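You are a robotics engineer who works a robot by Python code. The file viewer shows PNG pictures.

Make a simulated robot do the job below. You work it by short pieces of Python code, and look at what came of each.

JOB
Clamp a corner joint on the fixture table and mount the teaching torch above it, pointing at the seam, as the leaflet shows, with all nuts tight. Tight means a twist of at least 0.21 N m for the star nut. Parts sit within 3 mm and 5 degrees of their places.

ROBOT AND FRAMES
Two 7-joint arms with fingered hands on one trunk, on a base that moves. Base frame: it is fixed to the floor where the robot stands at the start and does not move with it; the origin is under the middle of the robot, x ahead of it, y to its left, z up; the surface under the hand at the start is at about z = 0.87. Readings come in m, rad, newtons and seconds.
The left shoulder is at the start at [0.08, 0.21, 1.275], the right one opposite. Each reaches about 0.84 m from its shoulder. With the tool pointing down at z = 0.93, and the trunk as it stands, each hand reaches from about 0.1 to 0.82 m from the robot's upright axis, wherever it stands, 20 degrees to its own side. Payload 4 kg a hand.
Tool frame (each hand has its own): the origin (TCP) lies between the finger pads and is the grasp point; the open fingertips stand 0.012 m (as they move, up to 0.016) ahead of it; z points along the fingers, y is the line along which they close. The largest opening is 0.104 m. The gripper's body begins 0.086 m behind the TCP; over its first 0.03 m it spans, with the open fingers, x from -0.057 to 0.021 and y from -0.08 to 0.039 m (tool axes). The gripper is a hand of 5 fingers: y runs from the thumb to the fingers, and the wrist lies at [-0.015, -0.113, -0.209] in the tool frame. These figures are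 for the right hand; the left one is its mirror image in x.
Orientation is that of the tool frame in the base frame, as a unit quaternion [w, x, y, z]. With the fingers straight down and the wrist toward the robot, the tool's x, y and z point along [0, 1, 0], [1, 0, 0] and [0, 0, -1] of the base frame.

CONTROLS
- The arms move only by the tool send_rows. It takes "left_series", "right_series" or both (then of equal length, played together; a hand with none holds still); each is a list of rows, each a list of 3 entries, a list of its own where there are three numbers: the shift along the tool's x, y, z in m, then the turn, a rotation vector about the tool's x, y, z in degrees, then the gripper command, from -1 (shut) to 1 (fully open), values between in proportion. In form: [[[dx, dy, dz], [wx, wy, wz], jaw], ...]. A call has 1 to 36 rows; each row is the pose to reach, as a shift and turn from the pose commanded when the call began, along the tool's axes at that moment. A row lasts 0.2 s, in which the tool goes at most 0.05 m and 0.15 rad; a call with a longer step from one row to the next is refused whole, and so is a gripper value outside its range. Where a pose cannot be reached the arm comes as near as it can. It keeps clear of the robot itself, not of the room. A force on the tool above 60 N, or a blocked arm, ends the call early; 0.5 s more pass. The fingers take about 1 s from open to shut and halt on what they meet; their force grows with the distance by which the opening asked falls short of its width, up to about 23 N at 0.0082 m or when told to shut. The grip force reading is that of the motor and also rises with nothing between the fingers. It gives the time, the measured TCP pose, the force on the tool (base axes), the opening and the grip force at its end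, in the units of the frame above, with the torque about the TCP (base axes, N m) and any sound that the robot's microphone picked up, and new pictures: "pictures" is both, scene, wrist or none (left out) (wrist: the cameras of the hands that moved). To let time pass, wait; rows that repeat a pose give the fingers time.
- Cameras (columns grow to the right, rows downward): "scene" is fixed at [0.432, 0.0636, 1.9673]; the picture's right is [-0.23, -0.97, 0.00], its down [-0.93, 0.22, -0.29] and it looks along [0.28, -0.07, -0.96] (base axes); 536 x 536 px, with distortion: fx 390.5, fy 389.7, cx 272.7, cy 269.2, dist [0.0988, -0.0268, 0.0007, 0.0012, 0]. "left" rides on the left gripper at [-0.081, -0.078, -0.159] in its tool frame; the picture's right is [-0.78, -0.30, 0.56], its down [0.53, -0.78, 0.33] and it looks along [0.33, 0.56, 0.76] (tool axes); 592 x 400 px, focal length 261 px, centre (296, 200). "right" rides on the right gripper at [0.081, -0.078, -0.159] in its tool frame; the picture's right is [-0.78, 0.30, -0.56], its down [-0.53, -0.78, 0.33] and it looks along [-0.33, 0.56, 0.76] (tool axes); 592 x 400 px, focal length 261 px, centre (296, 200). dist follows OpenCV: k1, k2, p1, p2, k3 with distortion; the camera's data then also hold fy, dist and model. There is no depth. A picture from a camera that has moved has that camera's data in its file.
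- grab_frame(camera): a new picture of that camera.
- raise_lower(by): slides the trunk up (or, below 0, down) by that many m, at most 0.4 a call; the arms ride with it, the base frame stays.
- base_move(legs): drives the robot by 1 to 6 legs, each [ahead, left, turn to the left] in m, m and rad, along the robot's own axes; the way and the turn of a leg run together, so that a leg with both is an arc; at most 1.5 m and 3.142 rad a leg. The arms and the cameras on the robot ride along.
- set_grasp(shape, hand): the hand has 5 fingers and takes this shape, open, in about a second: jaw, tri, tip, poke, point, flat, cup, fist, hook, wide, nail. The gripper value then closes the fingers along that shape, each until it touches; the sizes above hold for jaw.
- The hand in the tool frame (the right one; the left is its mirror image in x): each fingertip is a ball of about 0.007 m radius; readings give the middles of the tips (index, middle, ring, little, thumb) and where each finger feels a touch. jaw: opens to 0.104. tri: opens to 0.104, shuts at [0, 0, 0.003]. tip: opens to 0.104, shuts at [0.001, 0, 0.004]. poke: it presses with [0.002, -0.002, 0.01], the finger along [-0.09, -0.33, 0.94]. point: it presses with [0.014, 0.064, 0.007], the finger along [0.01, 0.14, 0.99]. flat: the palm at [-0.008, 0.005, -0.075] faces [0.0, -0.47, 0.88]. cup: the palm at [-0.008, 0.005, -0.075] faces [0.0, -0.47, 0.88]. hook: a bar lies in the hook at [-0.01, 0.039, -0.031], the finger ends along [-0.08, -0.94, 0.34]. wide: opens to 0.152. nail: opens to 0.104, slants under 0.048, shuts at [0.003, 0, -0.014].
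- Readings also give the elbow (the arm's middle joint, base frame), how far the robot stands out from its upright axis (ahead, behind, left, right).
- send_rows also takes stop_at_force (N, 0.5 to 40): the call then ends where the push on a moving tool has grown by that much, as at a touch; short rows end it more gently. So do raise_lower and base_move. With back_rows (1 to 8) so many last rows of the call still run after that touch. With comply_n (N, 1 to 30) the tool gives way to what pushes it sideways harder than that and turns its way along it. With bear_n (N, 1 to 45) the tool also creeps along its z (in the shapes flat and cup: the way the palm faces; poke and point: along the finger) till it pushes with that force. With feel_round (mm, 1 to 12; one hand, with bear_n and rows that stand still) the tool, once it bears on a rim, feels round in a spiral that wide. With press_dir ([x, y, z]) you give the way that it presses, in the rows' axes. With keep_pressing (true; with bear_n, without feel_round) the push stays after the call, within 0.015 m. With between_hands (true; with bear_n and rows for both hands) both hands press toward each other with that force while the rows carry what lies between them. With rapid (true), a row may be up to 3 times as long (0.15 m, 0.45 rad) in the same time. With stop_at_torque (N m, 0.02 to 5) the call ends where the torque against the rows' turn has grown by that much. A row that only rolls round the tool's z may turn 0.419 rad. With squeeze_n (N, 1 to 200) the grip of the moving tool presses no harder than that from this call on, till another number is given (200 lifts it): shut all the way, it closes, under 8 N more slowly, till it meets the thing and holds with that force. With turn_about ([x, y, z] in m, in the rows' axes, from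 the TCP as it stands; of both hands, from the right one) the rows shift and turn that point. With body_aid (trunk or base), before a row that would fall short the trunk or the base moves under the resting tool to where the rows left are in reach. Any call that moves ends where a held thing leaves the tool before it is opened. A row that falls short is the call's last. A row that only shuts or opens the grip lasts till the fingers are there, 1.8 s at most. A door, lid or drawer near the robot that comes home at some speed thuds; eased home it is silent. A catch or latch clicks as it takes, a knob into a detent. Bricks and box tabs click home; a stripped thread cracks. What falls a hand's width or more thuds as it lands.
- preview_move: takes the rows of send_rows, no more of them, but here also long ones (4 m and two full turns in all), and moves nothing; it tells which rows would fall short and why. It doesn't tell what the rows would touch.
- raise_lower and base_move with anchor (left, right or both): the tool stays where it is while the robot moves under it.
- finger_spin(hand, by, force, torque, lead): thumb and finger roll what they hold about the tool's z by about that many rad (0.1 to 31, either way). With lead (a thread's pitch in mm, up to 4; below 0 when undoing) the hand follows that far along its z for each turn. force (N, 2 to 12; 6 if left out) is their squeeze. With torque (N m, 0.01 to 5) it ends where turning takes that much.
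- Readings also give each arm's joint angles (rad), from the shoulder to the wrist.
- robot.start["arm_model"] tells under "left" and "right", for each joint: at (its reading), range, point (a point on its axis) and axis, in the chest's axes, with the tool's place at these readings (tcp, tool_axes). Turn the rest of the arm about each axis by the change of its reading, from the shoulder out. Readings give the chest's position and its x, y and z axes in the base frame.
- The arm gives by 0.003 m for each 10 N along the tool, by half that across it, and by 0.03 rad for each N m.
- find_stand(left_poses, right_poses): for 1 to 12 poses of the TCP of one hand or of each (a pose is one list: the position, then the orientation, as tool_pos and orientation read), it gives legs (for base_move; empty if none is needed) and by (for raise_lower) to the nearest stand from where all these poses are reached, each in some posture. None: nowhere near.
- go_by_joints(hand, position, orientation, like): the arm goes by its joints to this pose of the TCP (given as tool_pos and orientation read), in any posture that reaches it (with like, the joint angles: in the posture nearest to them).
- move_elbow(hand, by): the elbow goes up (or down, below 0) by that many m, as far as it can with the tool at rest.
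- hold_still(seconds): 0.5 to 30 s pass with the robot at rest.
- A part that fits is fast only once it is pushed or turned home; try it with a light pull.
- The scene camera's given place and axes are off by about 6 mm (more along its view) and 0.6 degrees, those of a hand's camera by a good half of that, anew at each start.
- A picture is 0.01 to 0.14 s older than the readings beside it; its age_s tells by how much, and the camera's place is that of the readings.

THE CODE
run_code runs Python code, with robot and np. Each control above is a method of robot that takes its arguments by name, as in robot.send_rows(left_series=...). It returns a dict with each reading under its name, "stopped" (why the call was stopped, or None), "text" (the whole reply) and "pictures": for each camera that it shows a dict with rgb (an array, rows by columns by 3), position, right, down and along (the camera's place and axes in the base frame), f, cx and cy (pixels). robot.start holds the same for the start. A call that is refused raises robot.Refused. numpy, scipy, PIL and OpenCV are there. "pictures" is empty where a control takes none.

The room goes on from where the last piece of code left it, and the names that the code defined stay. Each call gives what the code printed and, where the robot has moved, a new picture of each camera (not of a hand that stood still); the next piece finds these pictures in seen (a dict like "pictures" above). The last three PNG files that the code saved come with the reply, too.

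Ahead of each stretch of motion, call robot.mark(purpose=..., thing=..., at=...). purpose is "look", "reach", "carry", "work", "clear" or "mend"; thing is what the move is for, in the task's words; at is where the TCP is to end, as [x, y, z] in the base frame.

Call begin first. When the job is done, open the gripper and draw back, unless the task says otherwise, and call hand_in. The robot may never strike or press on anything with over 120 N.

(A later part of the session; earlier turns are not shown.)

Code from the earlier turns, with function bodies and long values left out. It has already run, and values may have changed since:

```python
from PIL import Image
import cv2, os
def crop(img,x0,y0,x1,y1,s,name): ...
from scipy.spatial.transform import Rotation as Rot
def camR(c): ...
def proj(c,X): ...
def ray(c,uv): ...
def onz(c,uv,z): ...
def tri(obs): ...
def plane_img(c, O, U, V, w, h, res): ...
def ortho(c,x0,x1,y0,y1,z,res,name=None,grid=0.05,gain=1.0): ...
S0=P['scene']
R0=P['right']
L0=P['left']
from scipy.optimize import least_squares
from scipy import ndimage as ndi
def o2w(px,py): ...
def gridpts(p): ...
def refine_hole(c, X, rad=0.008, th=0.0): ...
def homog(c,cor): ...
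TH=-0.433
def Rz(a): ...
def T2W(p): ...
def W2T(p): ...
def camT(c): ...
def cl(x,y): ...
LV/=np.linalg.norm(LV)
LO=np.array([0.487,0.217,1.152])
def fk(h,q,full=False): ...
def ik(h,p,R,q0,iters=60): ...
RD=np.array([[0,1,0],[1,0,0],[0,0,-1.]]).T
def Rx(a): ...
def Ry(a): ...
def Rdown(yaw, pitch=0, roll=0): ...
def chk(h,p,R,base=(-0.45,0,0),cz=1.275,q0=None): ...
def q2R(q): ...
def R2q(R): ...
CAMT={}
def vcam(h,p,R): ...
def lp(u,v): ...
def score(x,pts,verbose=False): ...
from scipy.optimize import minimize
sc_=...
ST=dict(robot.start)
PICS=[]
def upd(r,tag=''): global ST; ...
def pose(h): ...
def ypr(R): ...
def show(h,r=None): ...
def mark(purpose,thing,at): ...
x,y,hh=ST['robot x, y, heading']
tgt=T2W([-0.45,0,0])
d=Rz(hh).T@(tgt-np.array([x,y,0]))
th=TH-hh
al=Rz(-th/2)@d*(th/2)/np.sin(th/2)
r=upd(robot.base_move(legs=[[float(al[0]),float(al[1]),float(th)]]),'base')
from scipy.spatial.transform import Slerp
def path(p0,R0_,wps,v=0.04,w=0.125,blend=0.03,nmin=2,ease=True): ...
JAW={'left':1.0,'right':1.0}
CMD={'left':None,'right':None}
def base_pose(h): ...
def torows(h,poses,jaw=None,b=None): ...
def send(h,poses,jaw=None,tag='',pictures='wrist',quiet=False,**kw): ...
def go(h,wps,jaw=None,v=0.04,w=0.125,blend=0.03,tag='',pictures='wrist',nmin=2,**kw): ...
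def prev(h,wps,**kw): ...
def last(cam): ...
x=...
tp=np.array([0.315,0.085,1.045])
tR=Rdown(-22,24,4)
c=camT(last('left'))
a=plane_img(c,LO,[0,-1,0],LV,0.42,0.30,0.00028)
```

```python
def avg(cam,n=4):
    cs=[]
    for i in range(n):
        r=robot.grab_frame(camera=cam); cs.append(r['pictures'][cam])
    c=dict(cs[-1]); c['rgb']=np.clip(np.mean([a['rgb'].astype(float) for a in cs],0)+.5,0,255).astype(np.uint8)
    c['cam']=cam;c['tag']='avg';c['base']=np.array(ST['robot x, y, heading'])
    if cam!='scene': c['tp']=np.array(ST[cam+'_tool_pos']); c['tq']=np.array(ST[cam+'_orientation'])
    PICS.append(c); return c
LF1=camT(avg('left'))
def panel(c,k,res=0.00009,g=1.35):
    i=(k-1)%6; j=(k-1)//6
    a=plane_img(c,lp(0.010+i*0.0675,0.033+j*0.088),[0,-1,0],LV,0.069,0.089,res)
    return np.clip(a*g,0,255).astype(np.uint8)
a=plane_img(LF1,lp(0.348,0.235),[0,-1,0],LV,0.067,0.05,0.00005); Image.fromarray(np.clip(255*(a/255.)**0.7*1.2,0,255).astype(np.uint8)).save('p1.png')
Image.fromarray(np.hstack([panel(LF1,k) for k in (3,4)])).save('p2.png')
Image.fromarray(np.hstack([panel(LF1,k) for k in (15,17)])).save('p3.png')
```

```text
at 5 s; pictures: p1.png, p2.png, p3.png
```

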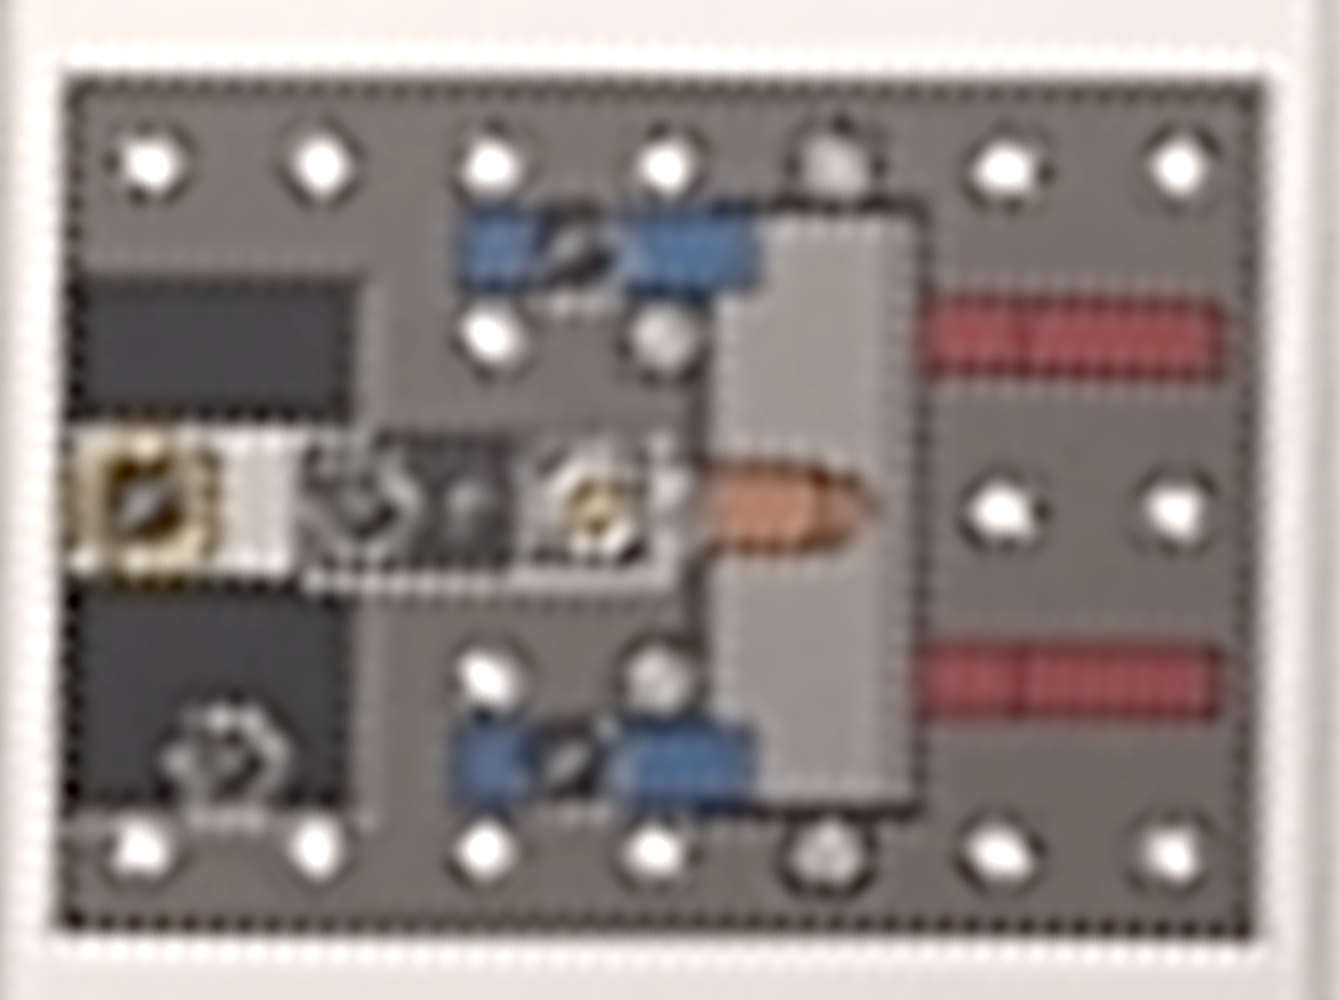

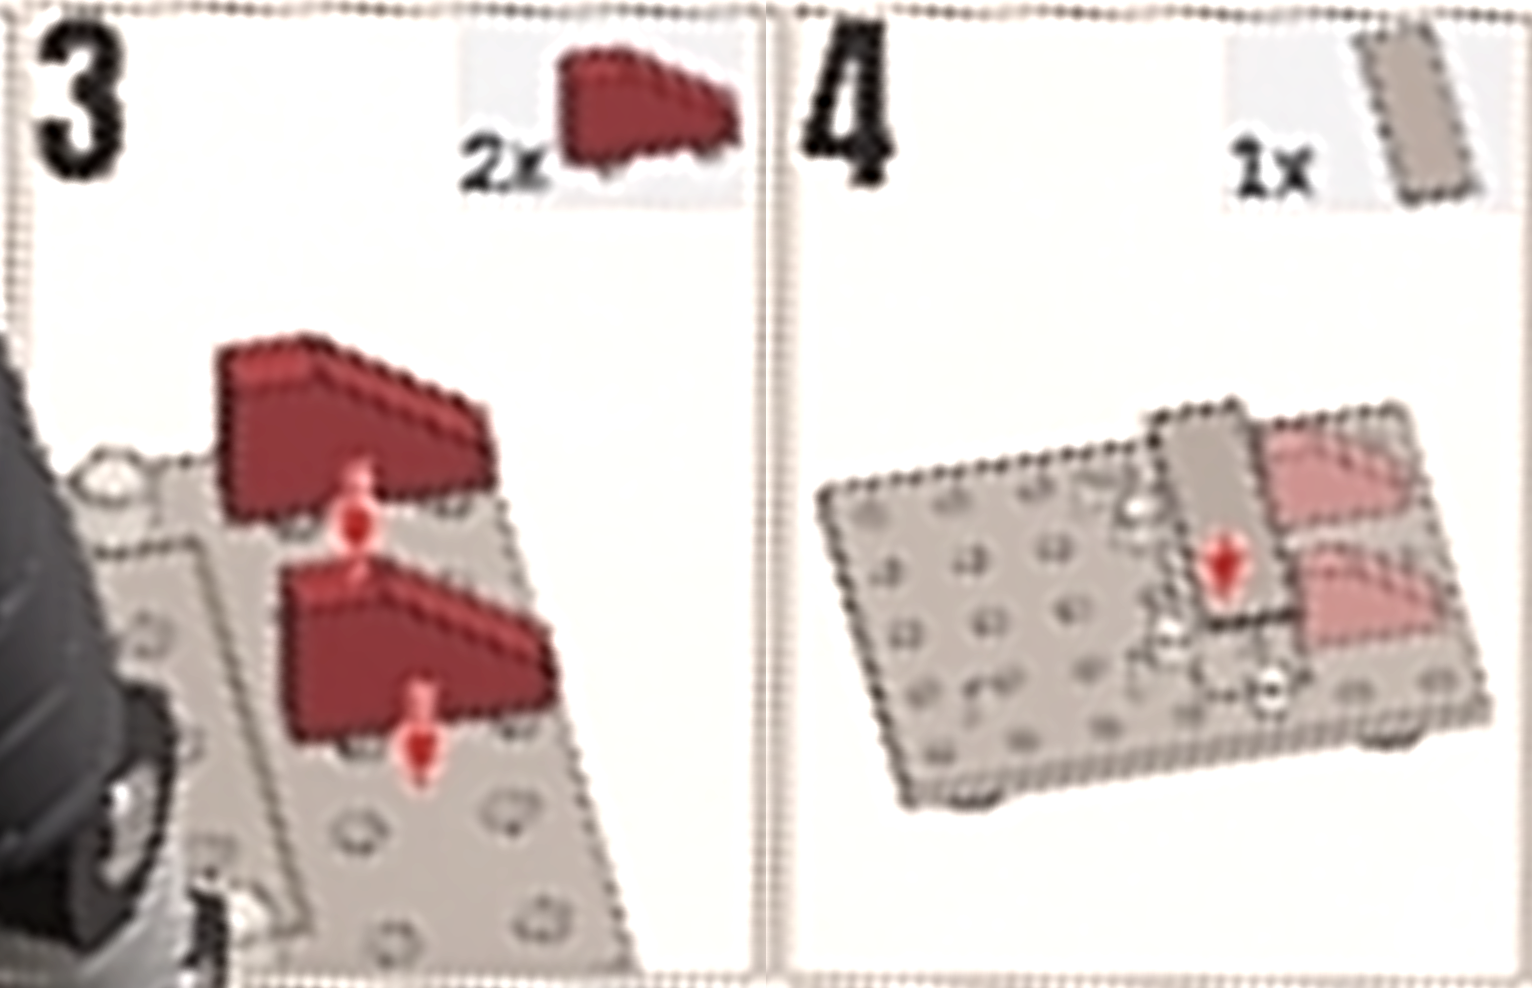

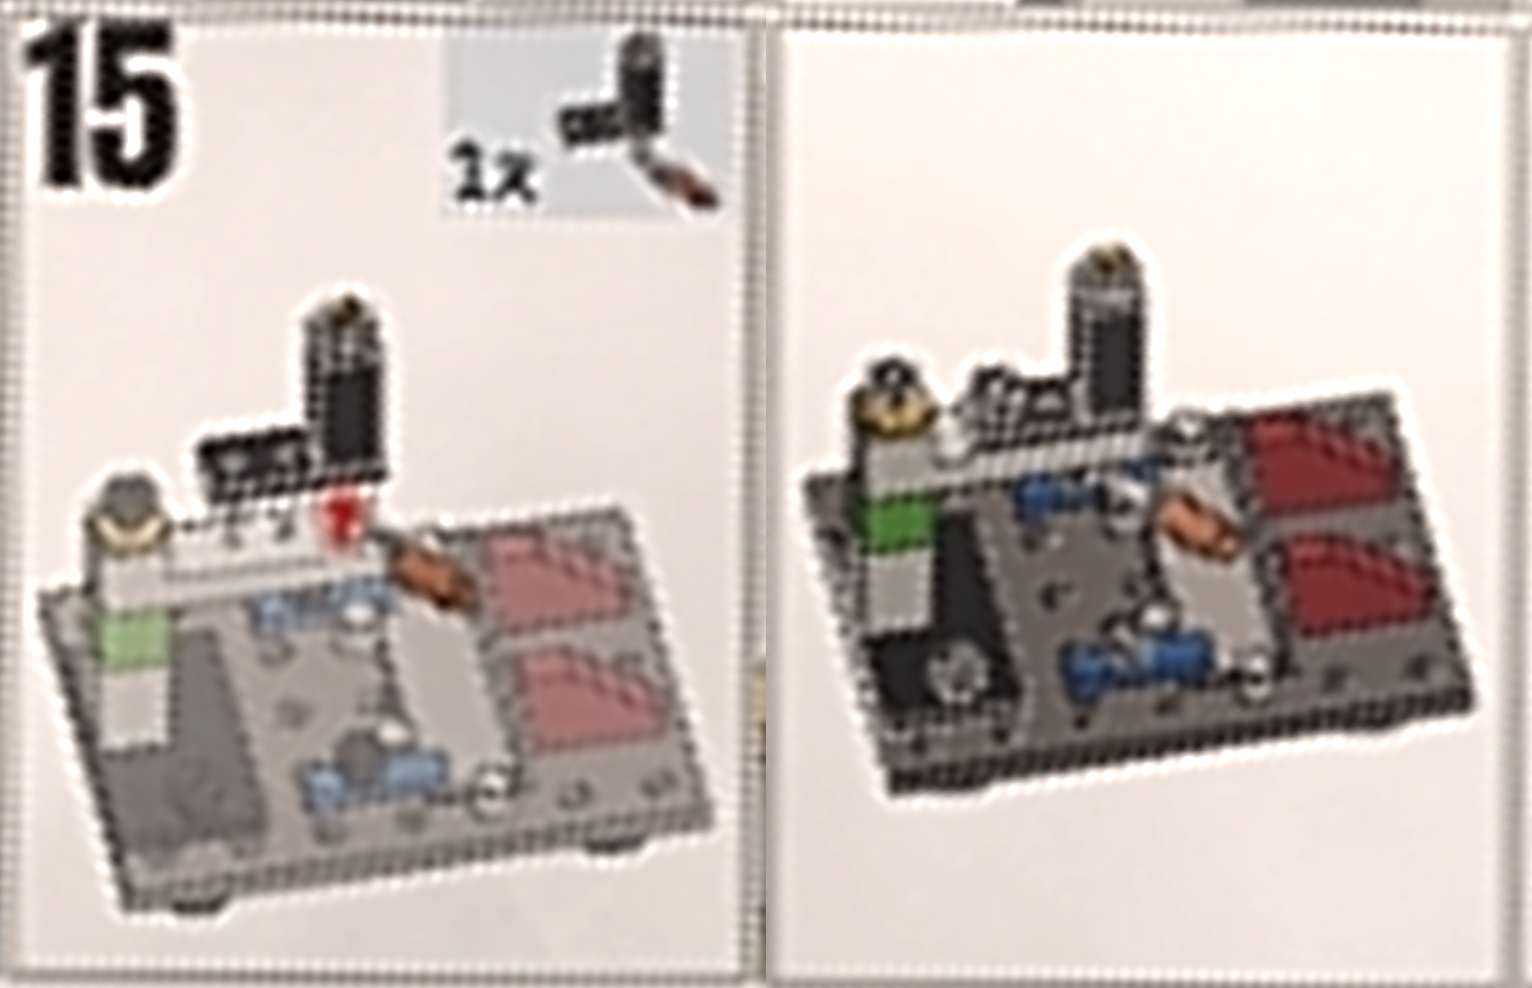

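```python
L1=camT([c for c in PICS if c['cam']=='left'][0]); R1=camT([c for c in PICS if c['cam']=='right'][0])
Image.fromarray(np.vstack([np.hstack([panel(L1,k,0.00016,1.2) for k in (2,7,8)]),np.hstack([panel(R1,6,0.00016,1.6),panel(L1,13,0.00016,1.2),panel(LF1,8,0.00016,1.2)])])).save('p1.png')
Image.fromarray(np.hstack([panel(LF1,k,g=1.15) for k in (5,12)])).save('p2.png')
Image.fromarray(np.hstack([panel(LF1,k,0.00013,g=1.15) for k in (9,14,16)])).save('p3.png')
```

```text
Traceback (most recent call last):
  File "code14", line 2, in <module>
    L1=camT([c for c in PICS if c['cam']=='left'][0]); R1=camT([c for c in PICS if c['cam']=='right'][0])
                                                               ~~~~~~~~~~~~~~~~~~~~~~~~~~~~~~~~~~~~~~^^^
IndexError: list index out of range
at 5 s; pictures: none, as the robot has not moved
```

```python
print(sorted(os.listdir('pics')))
for f in sorted(os.listdir('pics'))[:8]:
    if f.endswith('.png'): print(f,Image.open('pics/'+f).info)
```

```text
['000_left.json', '000_left.png', '000_right.json', '000_right.png', '000_scene.json', '000_scene.png', '001_left.json', '001_left.png', '001_right.json', '001_right.png', '001_scene.json', '001_scene.png', '002_scene.json', '002_scene.png', '003_left.json', '003_left.png', '003_right.json', '003_right.png', '003_scene.json', '003_scene.png', '004_left.json', '004_left.png', '005_left.json', '005_left.png', '005_right.json', '005_right.png', '005_scene.json', '005_scene.png', '006_left.json', '006_left.png', '007_left.json', '007_left.png', '008_left.json', '008_left.png', '009_left.json', '009_left.png']
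000_left.png {}
000_right.png {}
000_scene.png {}
001_left.png {}
at 5 s; pictures: none, as the robot has not moved
```

```python
import json
def loadpic(n):
    c=json.load(open('pics/%s.json'%n))
    for k in ('position','right','down','along'): c[k]=np.array(c[k])
    c['rgb']=np.array(Image.open('pics/%s.png'%n).convert('RGB')); return c
print(open('pics/003_left.json').read())
L1=camT(loadpic('003_left')); R1=camT(loadpic('003_right'))
Image.fromarray(np.vstack([np.hstack([panel(L1,k,0.00016,1.2) for k in (2,7,8)]),np.hstack([panel(R1,6,0.00016,1.6),panel(L1,13,0.00016,1.2),panel(LF1,8,0.00016,1.2)])])).save('p1.png')
Image.fromarray(np.hstack([panel(LF1,k,g=1.15) for k in (5,12)])).save('p2.png')
Image.fromarray(np.hstack([panel(LF1,k,0.00013,g=1.15) for k in (9,14,16)])).save('p3.png')
```

```text
{"position": [0.7258, 0.036, 1.3126], "right": [-0.5983, -0.575, -0.5579], "down": [-0.4755, 0.8153, -0.3305], "along": [0.6449, 0.0676, -0.7613], "f": 261.0, "cx": 296.0, "cy": 200.0, "age_s": 0.047}
at 5 s; pictures: p1.png, p2.png, p3.png
```

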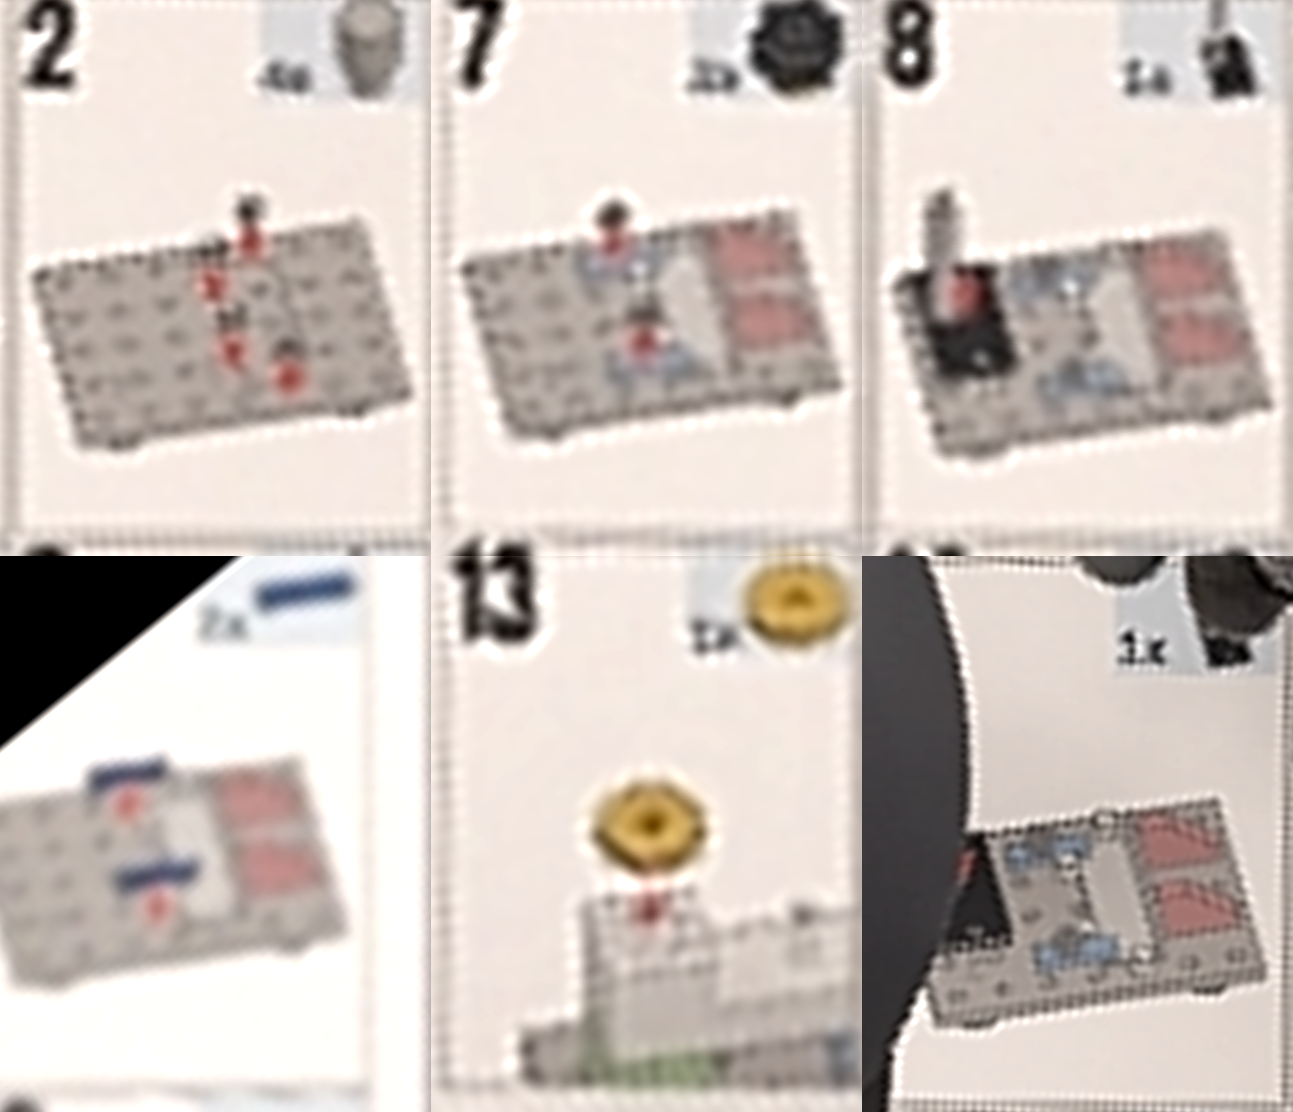

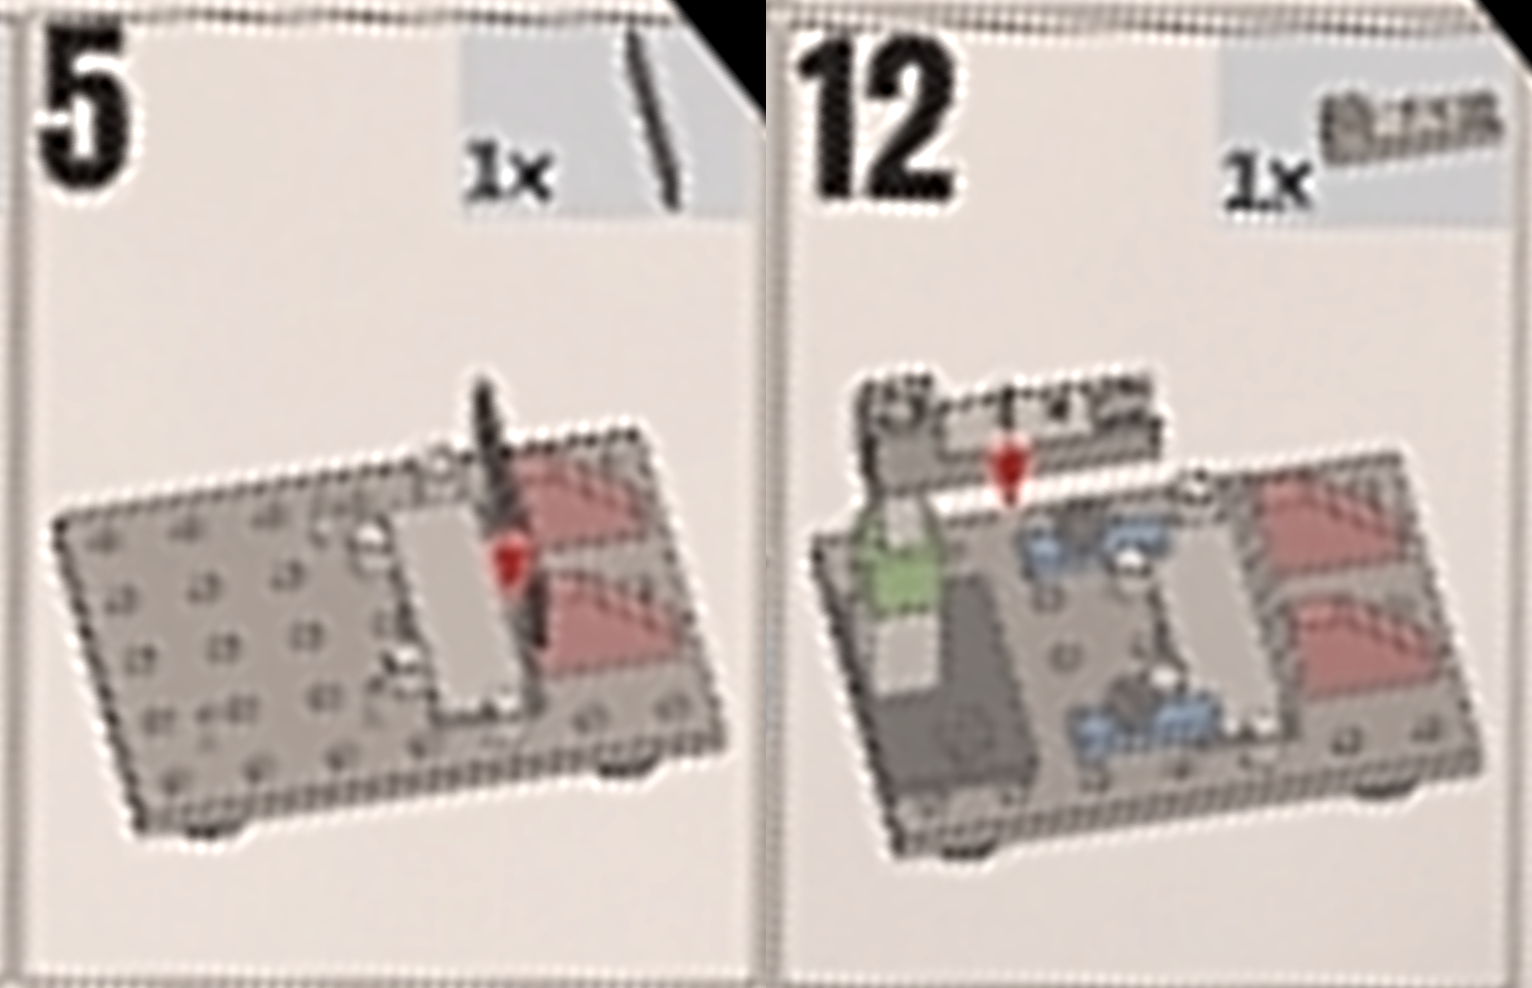

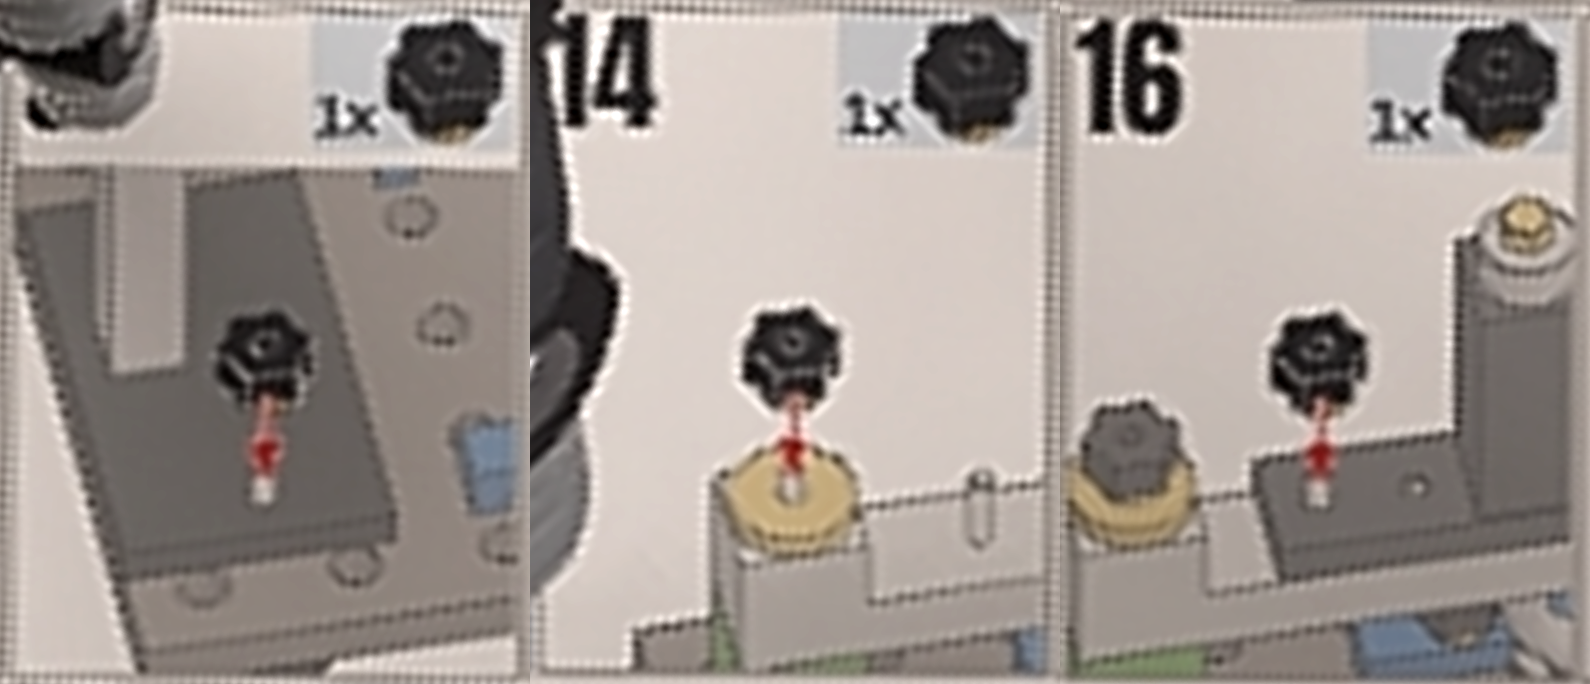

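```python
def rel(c,p,q):
    R=q2R(q); return R.T@(c['position']-np.array(p)), np.degrees(Rot.from_matrix(camR(c)@R@CAMT[c.get('cam','left')][1].T).as_rotvec())
print(rel(loadpic('003_left'),[0.8295, 0.0766, 1.1531],[-0.001, 0.844, 0.536, 0.0]))
c=loadpic('003_right');c['cam']='right'
print(rel(c,[0.6972, -0.3429, 1.1872],[-0.001, 0.844, 0.536, 0.0]))
for c in PICS:
    if c['cam']!='scene': print(rel(c,c['tp'],c['tq']),c['tp'],c['tq'])
def fkT(h):
    p,R=fk(h,ST[h+'_joint angles']); C=np.array(ST['chest axes']).T
    return W2T(np.array(ST['chest position'])+C@p), Rz(TH).T@C@R
for h in('left','right'): print(fkT(h)[0],ypr(fkT(h)[1]),pose(h)[0],ypr(pose(h)[1]))
r=robot.grab_frame(camera='right'); print(r['text']); print(r.keys())
c=dict(r['pictures']['right']);c['cam']='right';print(rel(c,ST['right_tool_pos'],ST['right_orientation']),ST['right_tool_pos'])
```

```text
(array([-0.0807, -0.0769, -0.1595]), array([ 0.0117,  0.0662, -0.0471]))
(array([ 0.0822, -0.078 , -0.159 ]), array([ 0.0092,  0.1444, -0.042 ]))
(array([-0.0825, -0.0783, -0.1574]), array([-0.0232,  0.1596,  0.0272])) [ 1.0684 -0.0867  1.046 ] [0.178 0.907 0.366 0.106]
(array([-0.0825, -0.0783, -0.1574]), array([-0.0232,  0.1596,  0.0272])) [ 1.0684 -0.0867  1.046 ] [0.178 0.907 0.366 0.106]
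[0.3124 0.0858 1.0488] [-21.9747  24.0248   3.8455] [0.3165 0.086  1.046 ] [-22.0519  23.6203   3.8812]
[ 0.0829 -0.3009  1.1899] [-0.3838  0.0855  0.0731] [ 0.0867 -0.3025  1.1871] [-0.354  -0.0968  0.0614]
taken
dict_keys(['stopped', 'text', 'taken', 'pictures'])
(array([ 0.0822, -0.0781, -0.159 ]), array([ 0.0034,  0.1493, -0.0868])) [0.6968, -0.343, 1.1871]
at 5 s; pictures: none, as the robot has not moved
```

```python
def hole_xyz(ij,fx):
    i,j=ij; return np.array(fx[:3])+Rz(fx[3])@np.array([(j-2)*0.05,(3-i)*0.05,0])
def corr(c,d):
    # d: shift (cam axes) and turn (cam axes)
    M=camR(c); o=dict(c); o['position']=c['position']+M.T@d[:3]
    M2=Rot.from_rotvec(d[3:]).as_matrix()@M; o['right'],o['down'],o['along']=M2; return o
def fit_circle_hole(c,X,R0r=0.008,mask=None,dbg=False):
    # radial edge search in the plane image; returns centre in plane
    ang=np.linspace(0,2*np.pi,48,endpoint=False); rr=np.arange(0.004,0.0125,0.0002)
    img=c['rgb'][...,2].astype(np.float32); ctr=np.array(X,float)
    for it in range(3):
        Pn=ctr+np.stack([np.outer(np.cos(ang),rr),np.outer(np.sin(ang),rr),np.zeros((48,len(rr)))],-1)
        uv=proj(c,Pn).astype(np.float32)
        if uv[...,0].min()<1 or uv[...,1].min()<1 or uv[...,0].max()>img.shape[1]-2 or uv[...,1].max()>img.shape[0]-2: return None
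        v=cv2.remap(img,uv[...,0],uv[...,1],cv2.INTER_LINEAR)
        g=ndi.gaussian_filter1d(v,2.5,axis=1,order=1)
        k=g.argmax(1); st=g.max(1); pts=ctr[:2]+np.c_[np.cos(ang),np.sin(ang)]*rr[k][:,None]
        s=least_squares(lambda p:np.hypot(*(pts-p[:2]).T)-p[2],np.r_[ctr[:2],R0r],loss='cauchy',f_scale=0.0003)
        ctr[:2]=s.x[:2]
    q=np.mean(np.abs(s.fun)<0.0006)
    if q<0.8 or not 0.0070<s.x[2]<0.0090: return None
    return ctr,s.x[2],q
CAL={'scene':np.zeros(6),'left':np.zeros(6),'right':np.zeros(6)}; FX=np.array([0,0,0.91,0.])
OBS=[]
def detect(c,cam,skip=(),pre=None):
    cc=corr(c,CAL[cam]); o={}
    off=np.zeros(3)
    for ps in range(2):
        o={};ds=[]
        for i in range(7):
            for j in range(5):
                if (i,j) in skip: continue
                X=hole_xyz((i,j),FX)+off
                if ps==0:
                    uv=proj(cc,X)
                    if not(8<uv[0]<c['rgb'].shape[1]-8 and 8<uv[1]<c['rgb'].shape[0]-8): continue
                    a=refine_hole(cc,X)
                    if a is None or not 0.012<a[1]<0.019: continue
                    X0=onz(cc,a[0],X[2])
                else: X0=X
                r=fit_circle_hole(cc,X0)
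                if r is not None and np.linalg.norm(r[0]-X)<(0.009 if ps==0 else 0.004): o[(i,j)]=proj(cc,r[0]); ds.append(r[0]-X)
        if ds: off=off+np.median(ds,0)
    return o
for c,cam,stand in ((camT(S0),'scene',0),(camT(L0),'left',0),(camT(R0),'right',0),(L1,'left',1),(R1,'right',1)):
    o=detect(c,cam); print(cam,len(o)); OBS.append(dict(c=c,cam=cam,holes=o,stand=stand,pts={}))
PTS={}
def BA(verbose=True):
    global FX
    names=sorted({k for o in OBS for k in o['pts']})
    def unpack(x):
        return x[:4],{'scene':x[4:10],'left':x[10:16],'right':x[16:22]},x[22:25],x[25:25+6*len(OBS)].reshape(-1,6),x[25+6*len(OBS):].reshape(-1,3)
    def res(x,split=False):
        fx,cal,od,pp,pts=unpack(x); out=[]
        for o,d in zip(OBS,pp):
            c=o['c']
            if o['stand']==0 and o['cam']!='scene':
                c=dict(c); Rr=Rz(od[2]); b=np.array([-0.69,-0.28,0]); c['position']=Rr@(c['position']-b)+b+np.r_[od[:2],0]
                for k in('right','down','along'): c[k]=Rr@c[k]
            cc=corr(c,cal[o['cam']]+d)
            e=[]
            if o['holes']: e.append(((proj(cc,np.array([hole_xyz(k,fx) for k in o['holes']]))-np.array(list(o['holes'].values())))/0.3).ravel())
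            if o['pts']: e.append(((proj(cc,np.array([pts[names.index(k)] for k in o['pts']]))-np.array(list(o['pts'].values())))/0.6).ravel())
            out.append(np.concatenate(e))
        if split: return out
        out+= [(pp/np.r_[[0.001]*3,[0.002]*3]).ravel(),cal['scene']/np.r_[.006,.006,.009,[0.01]*3],cal['left']/np.r_[[0.003]*3,[0.005]*3],cal['right']/np.r_[[0.003]*3,[0.005]*3],od/[0.002,0.002,0.002]]
        for k,(v,sg) in FXPRIOR.items(): out.append([(fx[k]-v)/sg])
        return np.concatenate(out)
    x0=np.r_[FX,CAL['scene'],CAL['left'],CAL['right'],np.zeros(3+6*len(OBS)),np.array([PTS[k] for k in names]).ravel()]
    s=least_squares(res,x0,loss='soft_l1',f_scale=2,x_scale=0.001)
    fx,cal,od,pp,pts=unpack(s.x); FX=fx.copy(); CAL.update({k:v.copy() for k,v in cal.items()})
    sd=np.sqrt(np.diag(np.linalg.inv(s.jac.T@s.jac)))
    for k,p in zip(names,pts): PTS[k]=p
    for o,d in zip(OBS,pp):
        c=o['c']
        if o['stand']==0 and o['cam']!='scene':
            c=dict(c); Rr=Rz(od[2]); b=np.array([-0.69,-0.28,0]); c['position']=Rr@(c['position']-b)+b+np.r_[od[:2],0]
            for k in('right','down','along'): c[k]=Rr@c[k]
        o['cc']=corr(c,cal[o['cam']]+d)
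    if verbose:
        print('FX',FX,'sd',sd[:4],'od',od)
        for k in CAL: print(k,CAL[k])
        for o,d,e in zip(OBS,pp,res(s.x,True)): print(o['cam'],d,'%.2f'%(np.std(e)*.3))
FXPRIOR={}
BA()
```

```text
scene 14
left 24
right 24
left 20
right 5
FX [ 0.0014  0.0016  0.9085 -0.0016] sd [0.0024 0.0023 0.0024 0.0034] od [0.0003 0.001  0.0001]
scene [ 0.0006 -0.0006  0.0084 -0.0008 -0.0001 -0.0051]
left [-0.0034  0.0015 -0.0008  0.0021 -0.0017  0.0033]
right [ 0.0024  0.0012  0.0028  0.0003  0.0005 -0.0008]
scene [ 0.     -0.      0.0001 -0.     -0.     -0.0002] 0.08
left [-0.0004 -0.0002 -0.0001 -0.0004 -0.      0.0004] 0.07
right [ 0.0004 -0.0002 -0.0006 -0.0001  0.0009 -0.0007] 0.07
left [ 0.0001  0.0004  0.      0.0008 -0.0002  0.0001] 0.05
right [-0.0001  0.0003  0.0009  0.0002 -0.0008  0.0006] 0.10
at 5 s; pictures: none, as the robot has not moved
```

```python
def zoom(c,box,s,name=None,step=10,gain=1.0,gamma=1.0,marks=None,lines=None):
    x0,y0,x1,y1=box; H_,W_=c['rgb'].shape[:2]
    xs=x0+(np.arange(int((x1-x0)*s)))/s; ys=y0+(np.arange(int((y1-y0)*s)))/s
    mx,my=np.meshgrid(xs.astype(np.float32),ys.astype(np.float32))
    im=cv2.remap(c['rgb'],mx,my,cv2.INTER_CUBIC)
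    im=np.clip(255*(im/255.)**gamma*gain,0,255).astype(np.uint8).copy()
    if step:
        for x in range(int(np.ceil(x0/step))*step,int(x1),step):
            X=int((x-x0)*s); cv2.line(im,(X,0),(X,8),(255,255,0),1); cv2.putText(im,str(x),(X+2,18),0,0.38,(255,255,0),1)
        for y in range(int(np.ceil(y0/step))*step,int(y1),step):
            Y=int((y-y0)*s); cv2.line(im,(0,Y),(8,Y),(255,255,0),1); cv2.putText(im,str(y),(10,Y+4),0,0.38,(255,255,0),1)
    for L in (lines or []):
        uv=(proj(c,np.array(L))-[x0,y0])*s
        cv2.polylines(im,[np.round(uv*16).astype(np.int32)],False,(0,255,0),1,cv2.LINE_AA,4)
    for X in (marks or []):
        uv=(proj(c,np.array(X))-[x0,y0])*s; cv2.drawMarker(im,(int(round(uv[0])),int(round(uv[1]))),(255,0,255),cv2.MARKER_CROSS,10,1)
    if name: Image.fromarray(im).save(name)
    return im
def zat(c,X,half,size=600,**kw):
    uv=proj(c,np.array(X,float)); d=np.dot(np.array(X)-c['position'],c['along']); r=half*c['f']/d
    r=int(np.ceil(r)); u,v=int(round(uv[0])),int(round(uv[1]))
    kw.setdefault('step',10 if r>15 else 5)
    im=zoom(c,(u-r,v-r,u+r,v+r),size/(2*r),**kw); print('box',u-r,v-r,'scale %.3f'%(size/(2*r)))
    return cv2.resize(im,(size,size)) if im.shape[:2]!=(size,size) else im
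def save(name,*rows):
    rows=[np.hstack(r) if isinstance(r,(list,tuple)) else r for r in rows]; w=max(r.shape[1] for r in rows)
    Image.fromarray(np.vstack([np.pad(r,((0,0),(0,w-r.shape[1]),(0,0))) for r in rows])).save(name)
def circ(c,r,n=32):
    a=np.linspace(0,2*np.pi,n+1); return np.array(c)+np.c_[r*np.cos(a),r*np.sin(a),0*a]
def box3(x0,x1,y0,y1,z0,z1):
    t=lambda z:[[x0,y0,z],[x1,y0,z],[x1,y1,z],[x0,y1,z],[x0,y0,z]]
    return [t(z0),t(z1)]+[[[x,y,z0],[x,y,z1]] for x in(x0,x1) for y in (y0,y1)]
cS,cL0,cR0,cL1,cR1=[o['cc'] for o in OBS[:5]]
cL2=corr(LF1,CAL['left'])
save('p1.png',[zat(c,[-0.03,0.35,0.9],0.075,520) for c in (cS,cL0,cL1)])
save('p2.png',[zat(c,[0.2,0.12,0.9],0.11,700,gain=1.2) for c in (cS,cL0)],[zat(c,[0.2,0.12,0.9],0.11,700,gain=1.2) for c in (cL1,cR0)])
save('p3.png',[zat(c,[0.22,-0.11,0.9],0.11,700,gain=1.3) for c in (cS,cR0)],[zat(c,[0.22,-0.11,0.9],0.11,700,gain=1.3) for c in (cL1,cR1)])
```

```text
box 131 229 scale 9.630
box 229 130 scale 8.387
box 248 326 scale 5.532
box 217 162 scale 9.459
box 298 5 scale 7.447
box 294 127 scale 5.738
box 122 -25 scale 6.731
box 294 170 scale 9.459
box 196 65 scale 7.000
box 403 27 scale 4.930
box 54 82 scale 5.000
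at 5 s; pictures: p1.png, p2.png, p3.png
```

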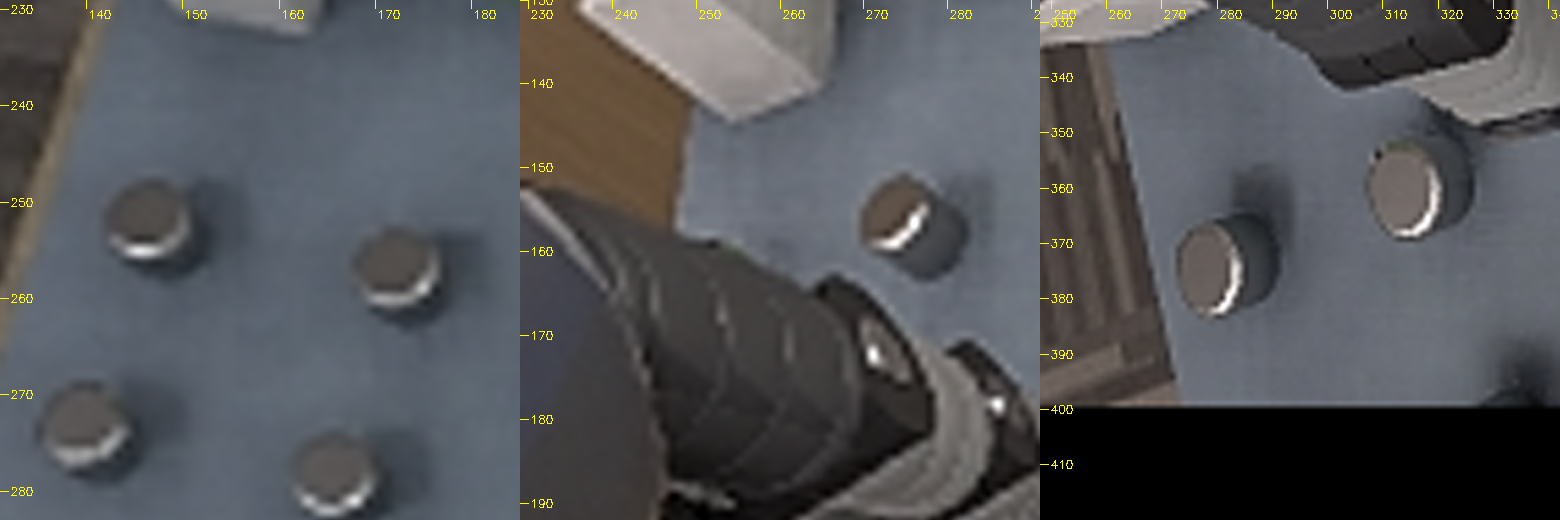

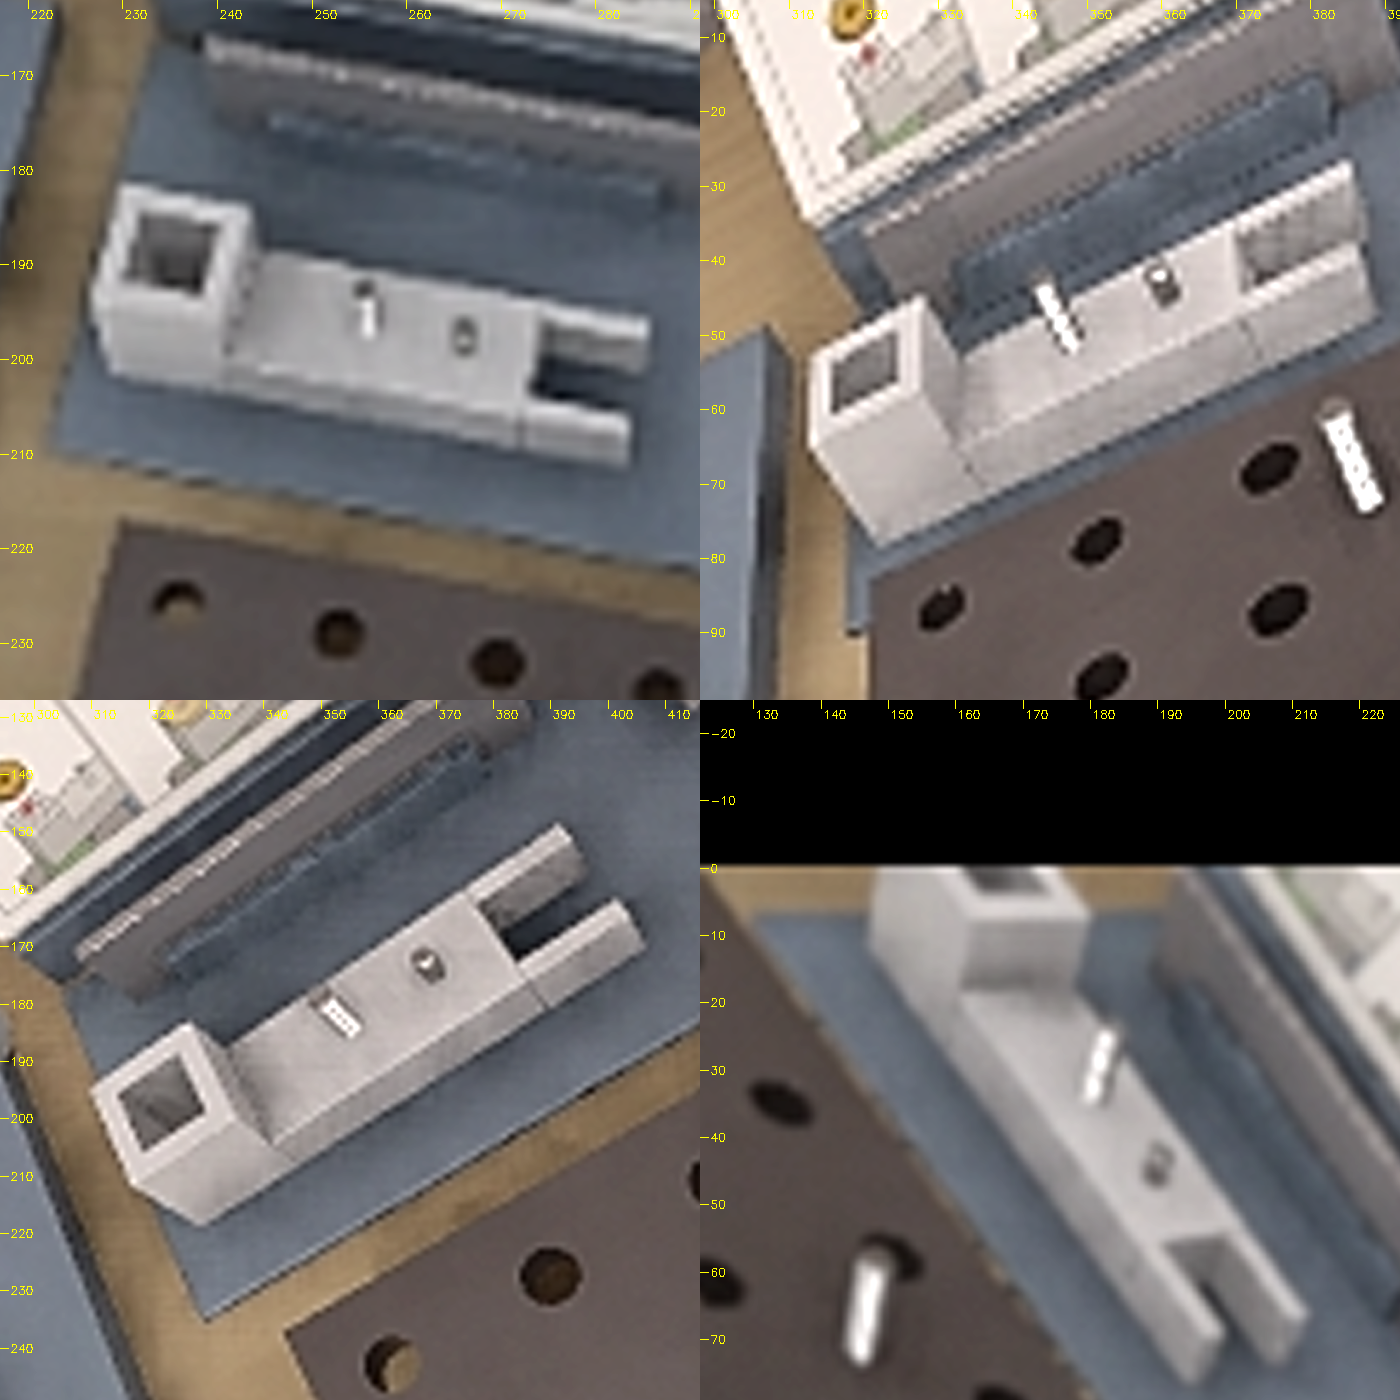

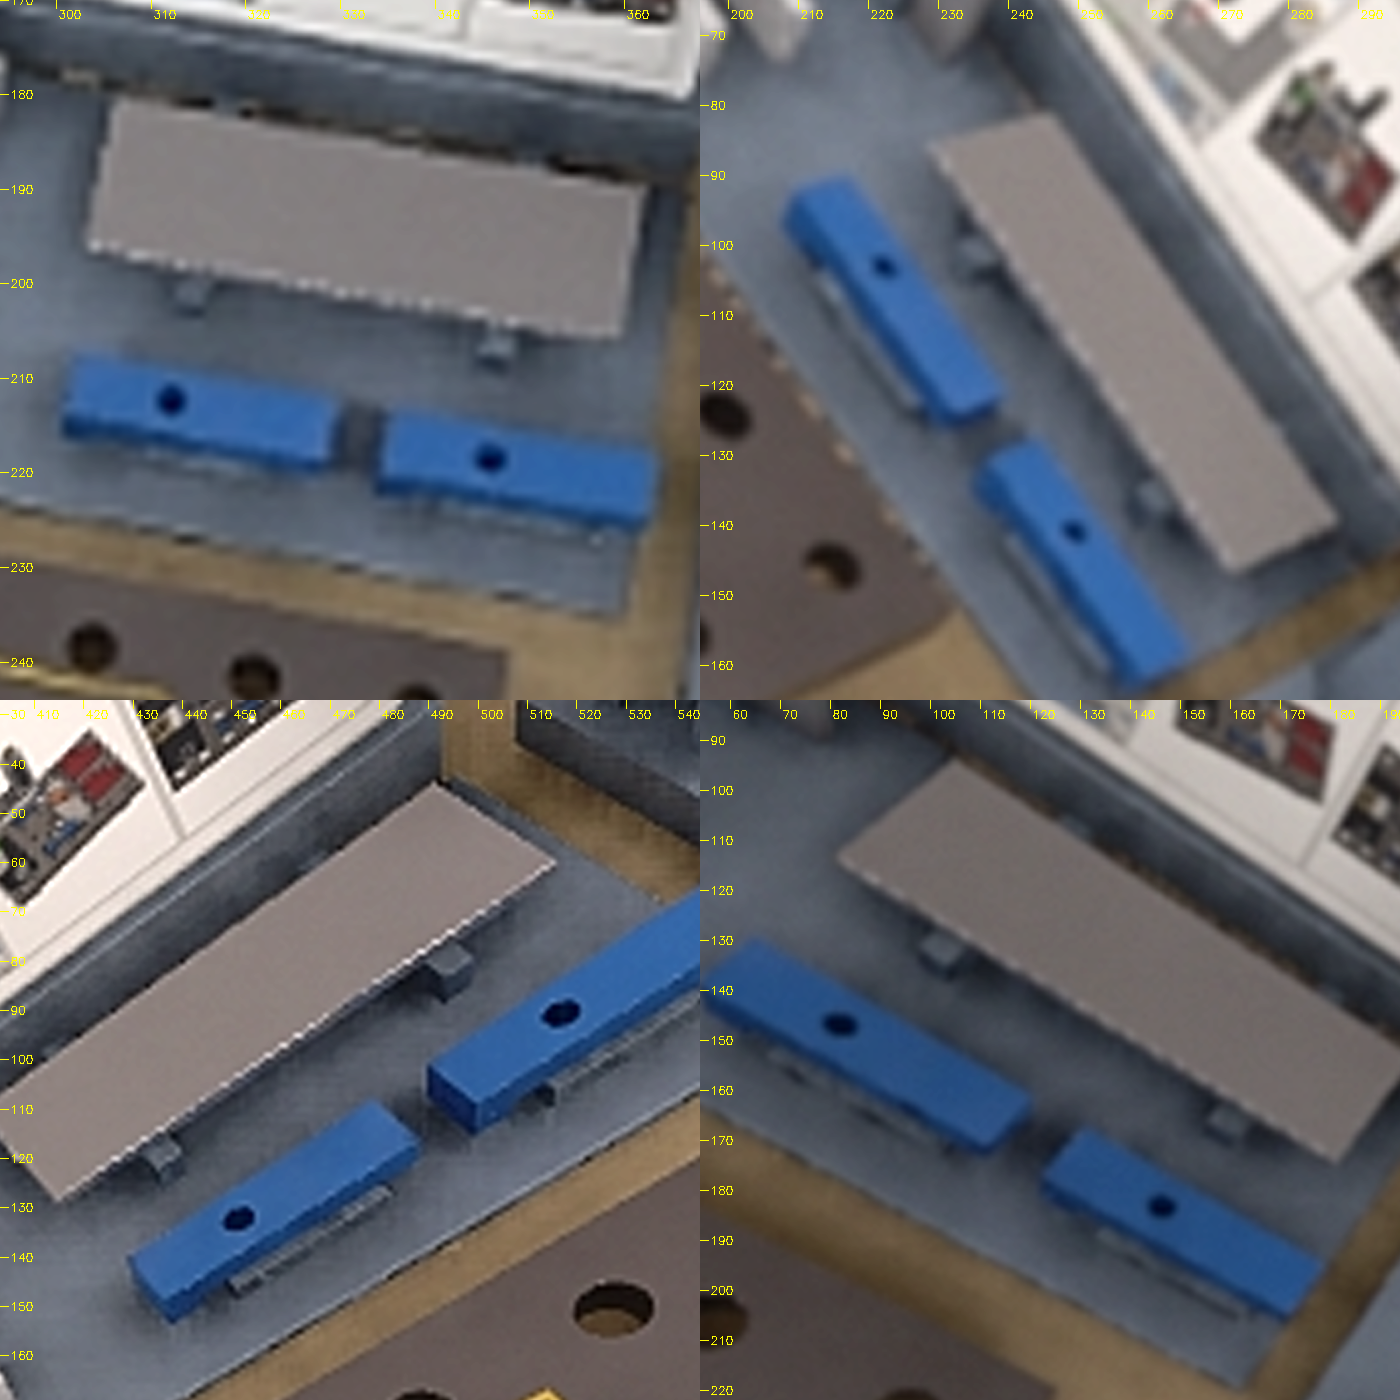

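```python
def px(box,s,x,y): return np.array([box[0]+x/s,box[1]+y/s])
def T3(name,*obs):
    X,e=tri(list(obs)); print(name,X,[list(map(float,a)) for a in e]); return X
S_=lambda x,y:(cS,px((131,229),9.63,x,y)); A_=lambda x,y:(cL0,px((229,130),8.387,x,y)); B_=lambda x,y:(cL1,px((248,326),5.532,x,y))
pFR=T3('pinFR',S_(396,266),A_(374,211),B_(363,190)); pFL=T3('pinFL',S_(149,218),B_(169,268))
for a in ((86,422),(334,471)): print(onz(*S_(*a),pFR[2]))
S_=lambda x,y:(cS,px((294,170),9.459,x,y)); A_=lambda x,y:(cR0,px((196,65),7,x,y)); B_=lambda x,y:(cL1,px((403,27),4.93,x,y)); C_=lambda x,y:(cR1,px((54,82),5,x,y))
T3('plate NL',S_(88,245),A_(228,147),B_(57,498),C_(137,157))
T3('plate FL',S_(113,97),A_(350,113),C_(258,63))
T3('plate FR',S_(645,185),A_(637,520),B_(436,81))
T3('plate NR',S_(620,335),A_(535,573),B_(556,161),C_(637,462))
T3('clamp1',S_(171,400),A_(183,265),B_(239,518),C_(141,324))
T3('clamp2',S_(491,458),A_(375,531),B_(561,314),C_(462,506))
save('p1.png',[zoom(cL2,(330,150,592,400),5,gain=1.3)])
save('p2.png',[zat(c,[0.12,0.34,0.97],0.16,700,gain=1.2) for c in (cS,cL0)])
save('p3.png',[zat(c,[0.0,-0.29,0.9],0.17,700,gain=1.3) for c in (cS,cR0)],[zat(cR1,[0.05,-0.29,0.9],0.15,700,gain=1.5),zat(cR1,[0.27,-0.31,1.0],0.14,700,gain=1.5)])
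```

```text
pinFR [-0.0227  0.3109  0.8953] [[0.0, 0.0], [-0.2, 0.1], [0.2, -0.3]]
pinFL [-0.0222  0.3867  0.8941] [[0.0, 0.0], [-0.0, -0.0]]
[-0.087   0.3857  0.8953]
[-0.0874  0.3114  0.8953]
plate NL [ 0.2511 -0.0224  0.8776] [[-0.1, 0.0], [0.6, -0.1], [0.1, 0.3], [-0.1, 0.3]]
plate FL [ 0.307  -0.0217  0.8768] [[0.2, -0.3], [-0.1, 0.2], [-0.6, -0.1]]
plate FR [ 0.3063 -0.1962  0.8783] [[0.3, 0.1], [-0.0, -0.2], [-0.3, 0.4]]
plate NR [ 0.2519 -0.1959  0.8768] [[0.2, 0.3], [0.2, -0.1], [-0.4, 0.2], [-0.1, -0.3]]
clamp1 [ 0.201  -0.0587  0.8814] [[0.1, -0.1], [0.3, 0.1], [-0.1, 0.2], [-0.5, 0.1]]
clamp2 [ 0.2012 -0.1607  0.8807] [[-0.0, -0.1], [0.0, 0.1], [-0.0, -0.1], [-0.3, 0.2]]
box 111 140 scale 6.034
box 186 29 scale 5.385
box 322 228 scale 5.738
box 118 138 scale 3.571
box 68 201 scale 3.398
box 182 90 scale 4.118
at 5 s; pictures: p1.png, p2.png, p3.png
```

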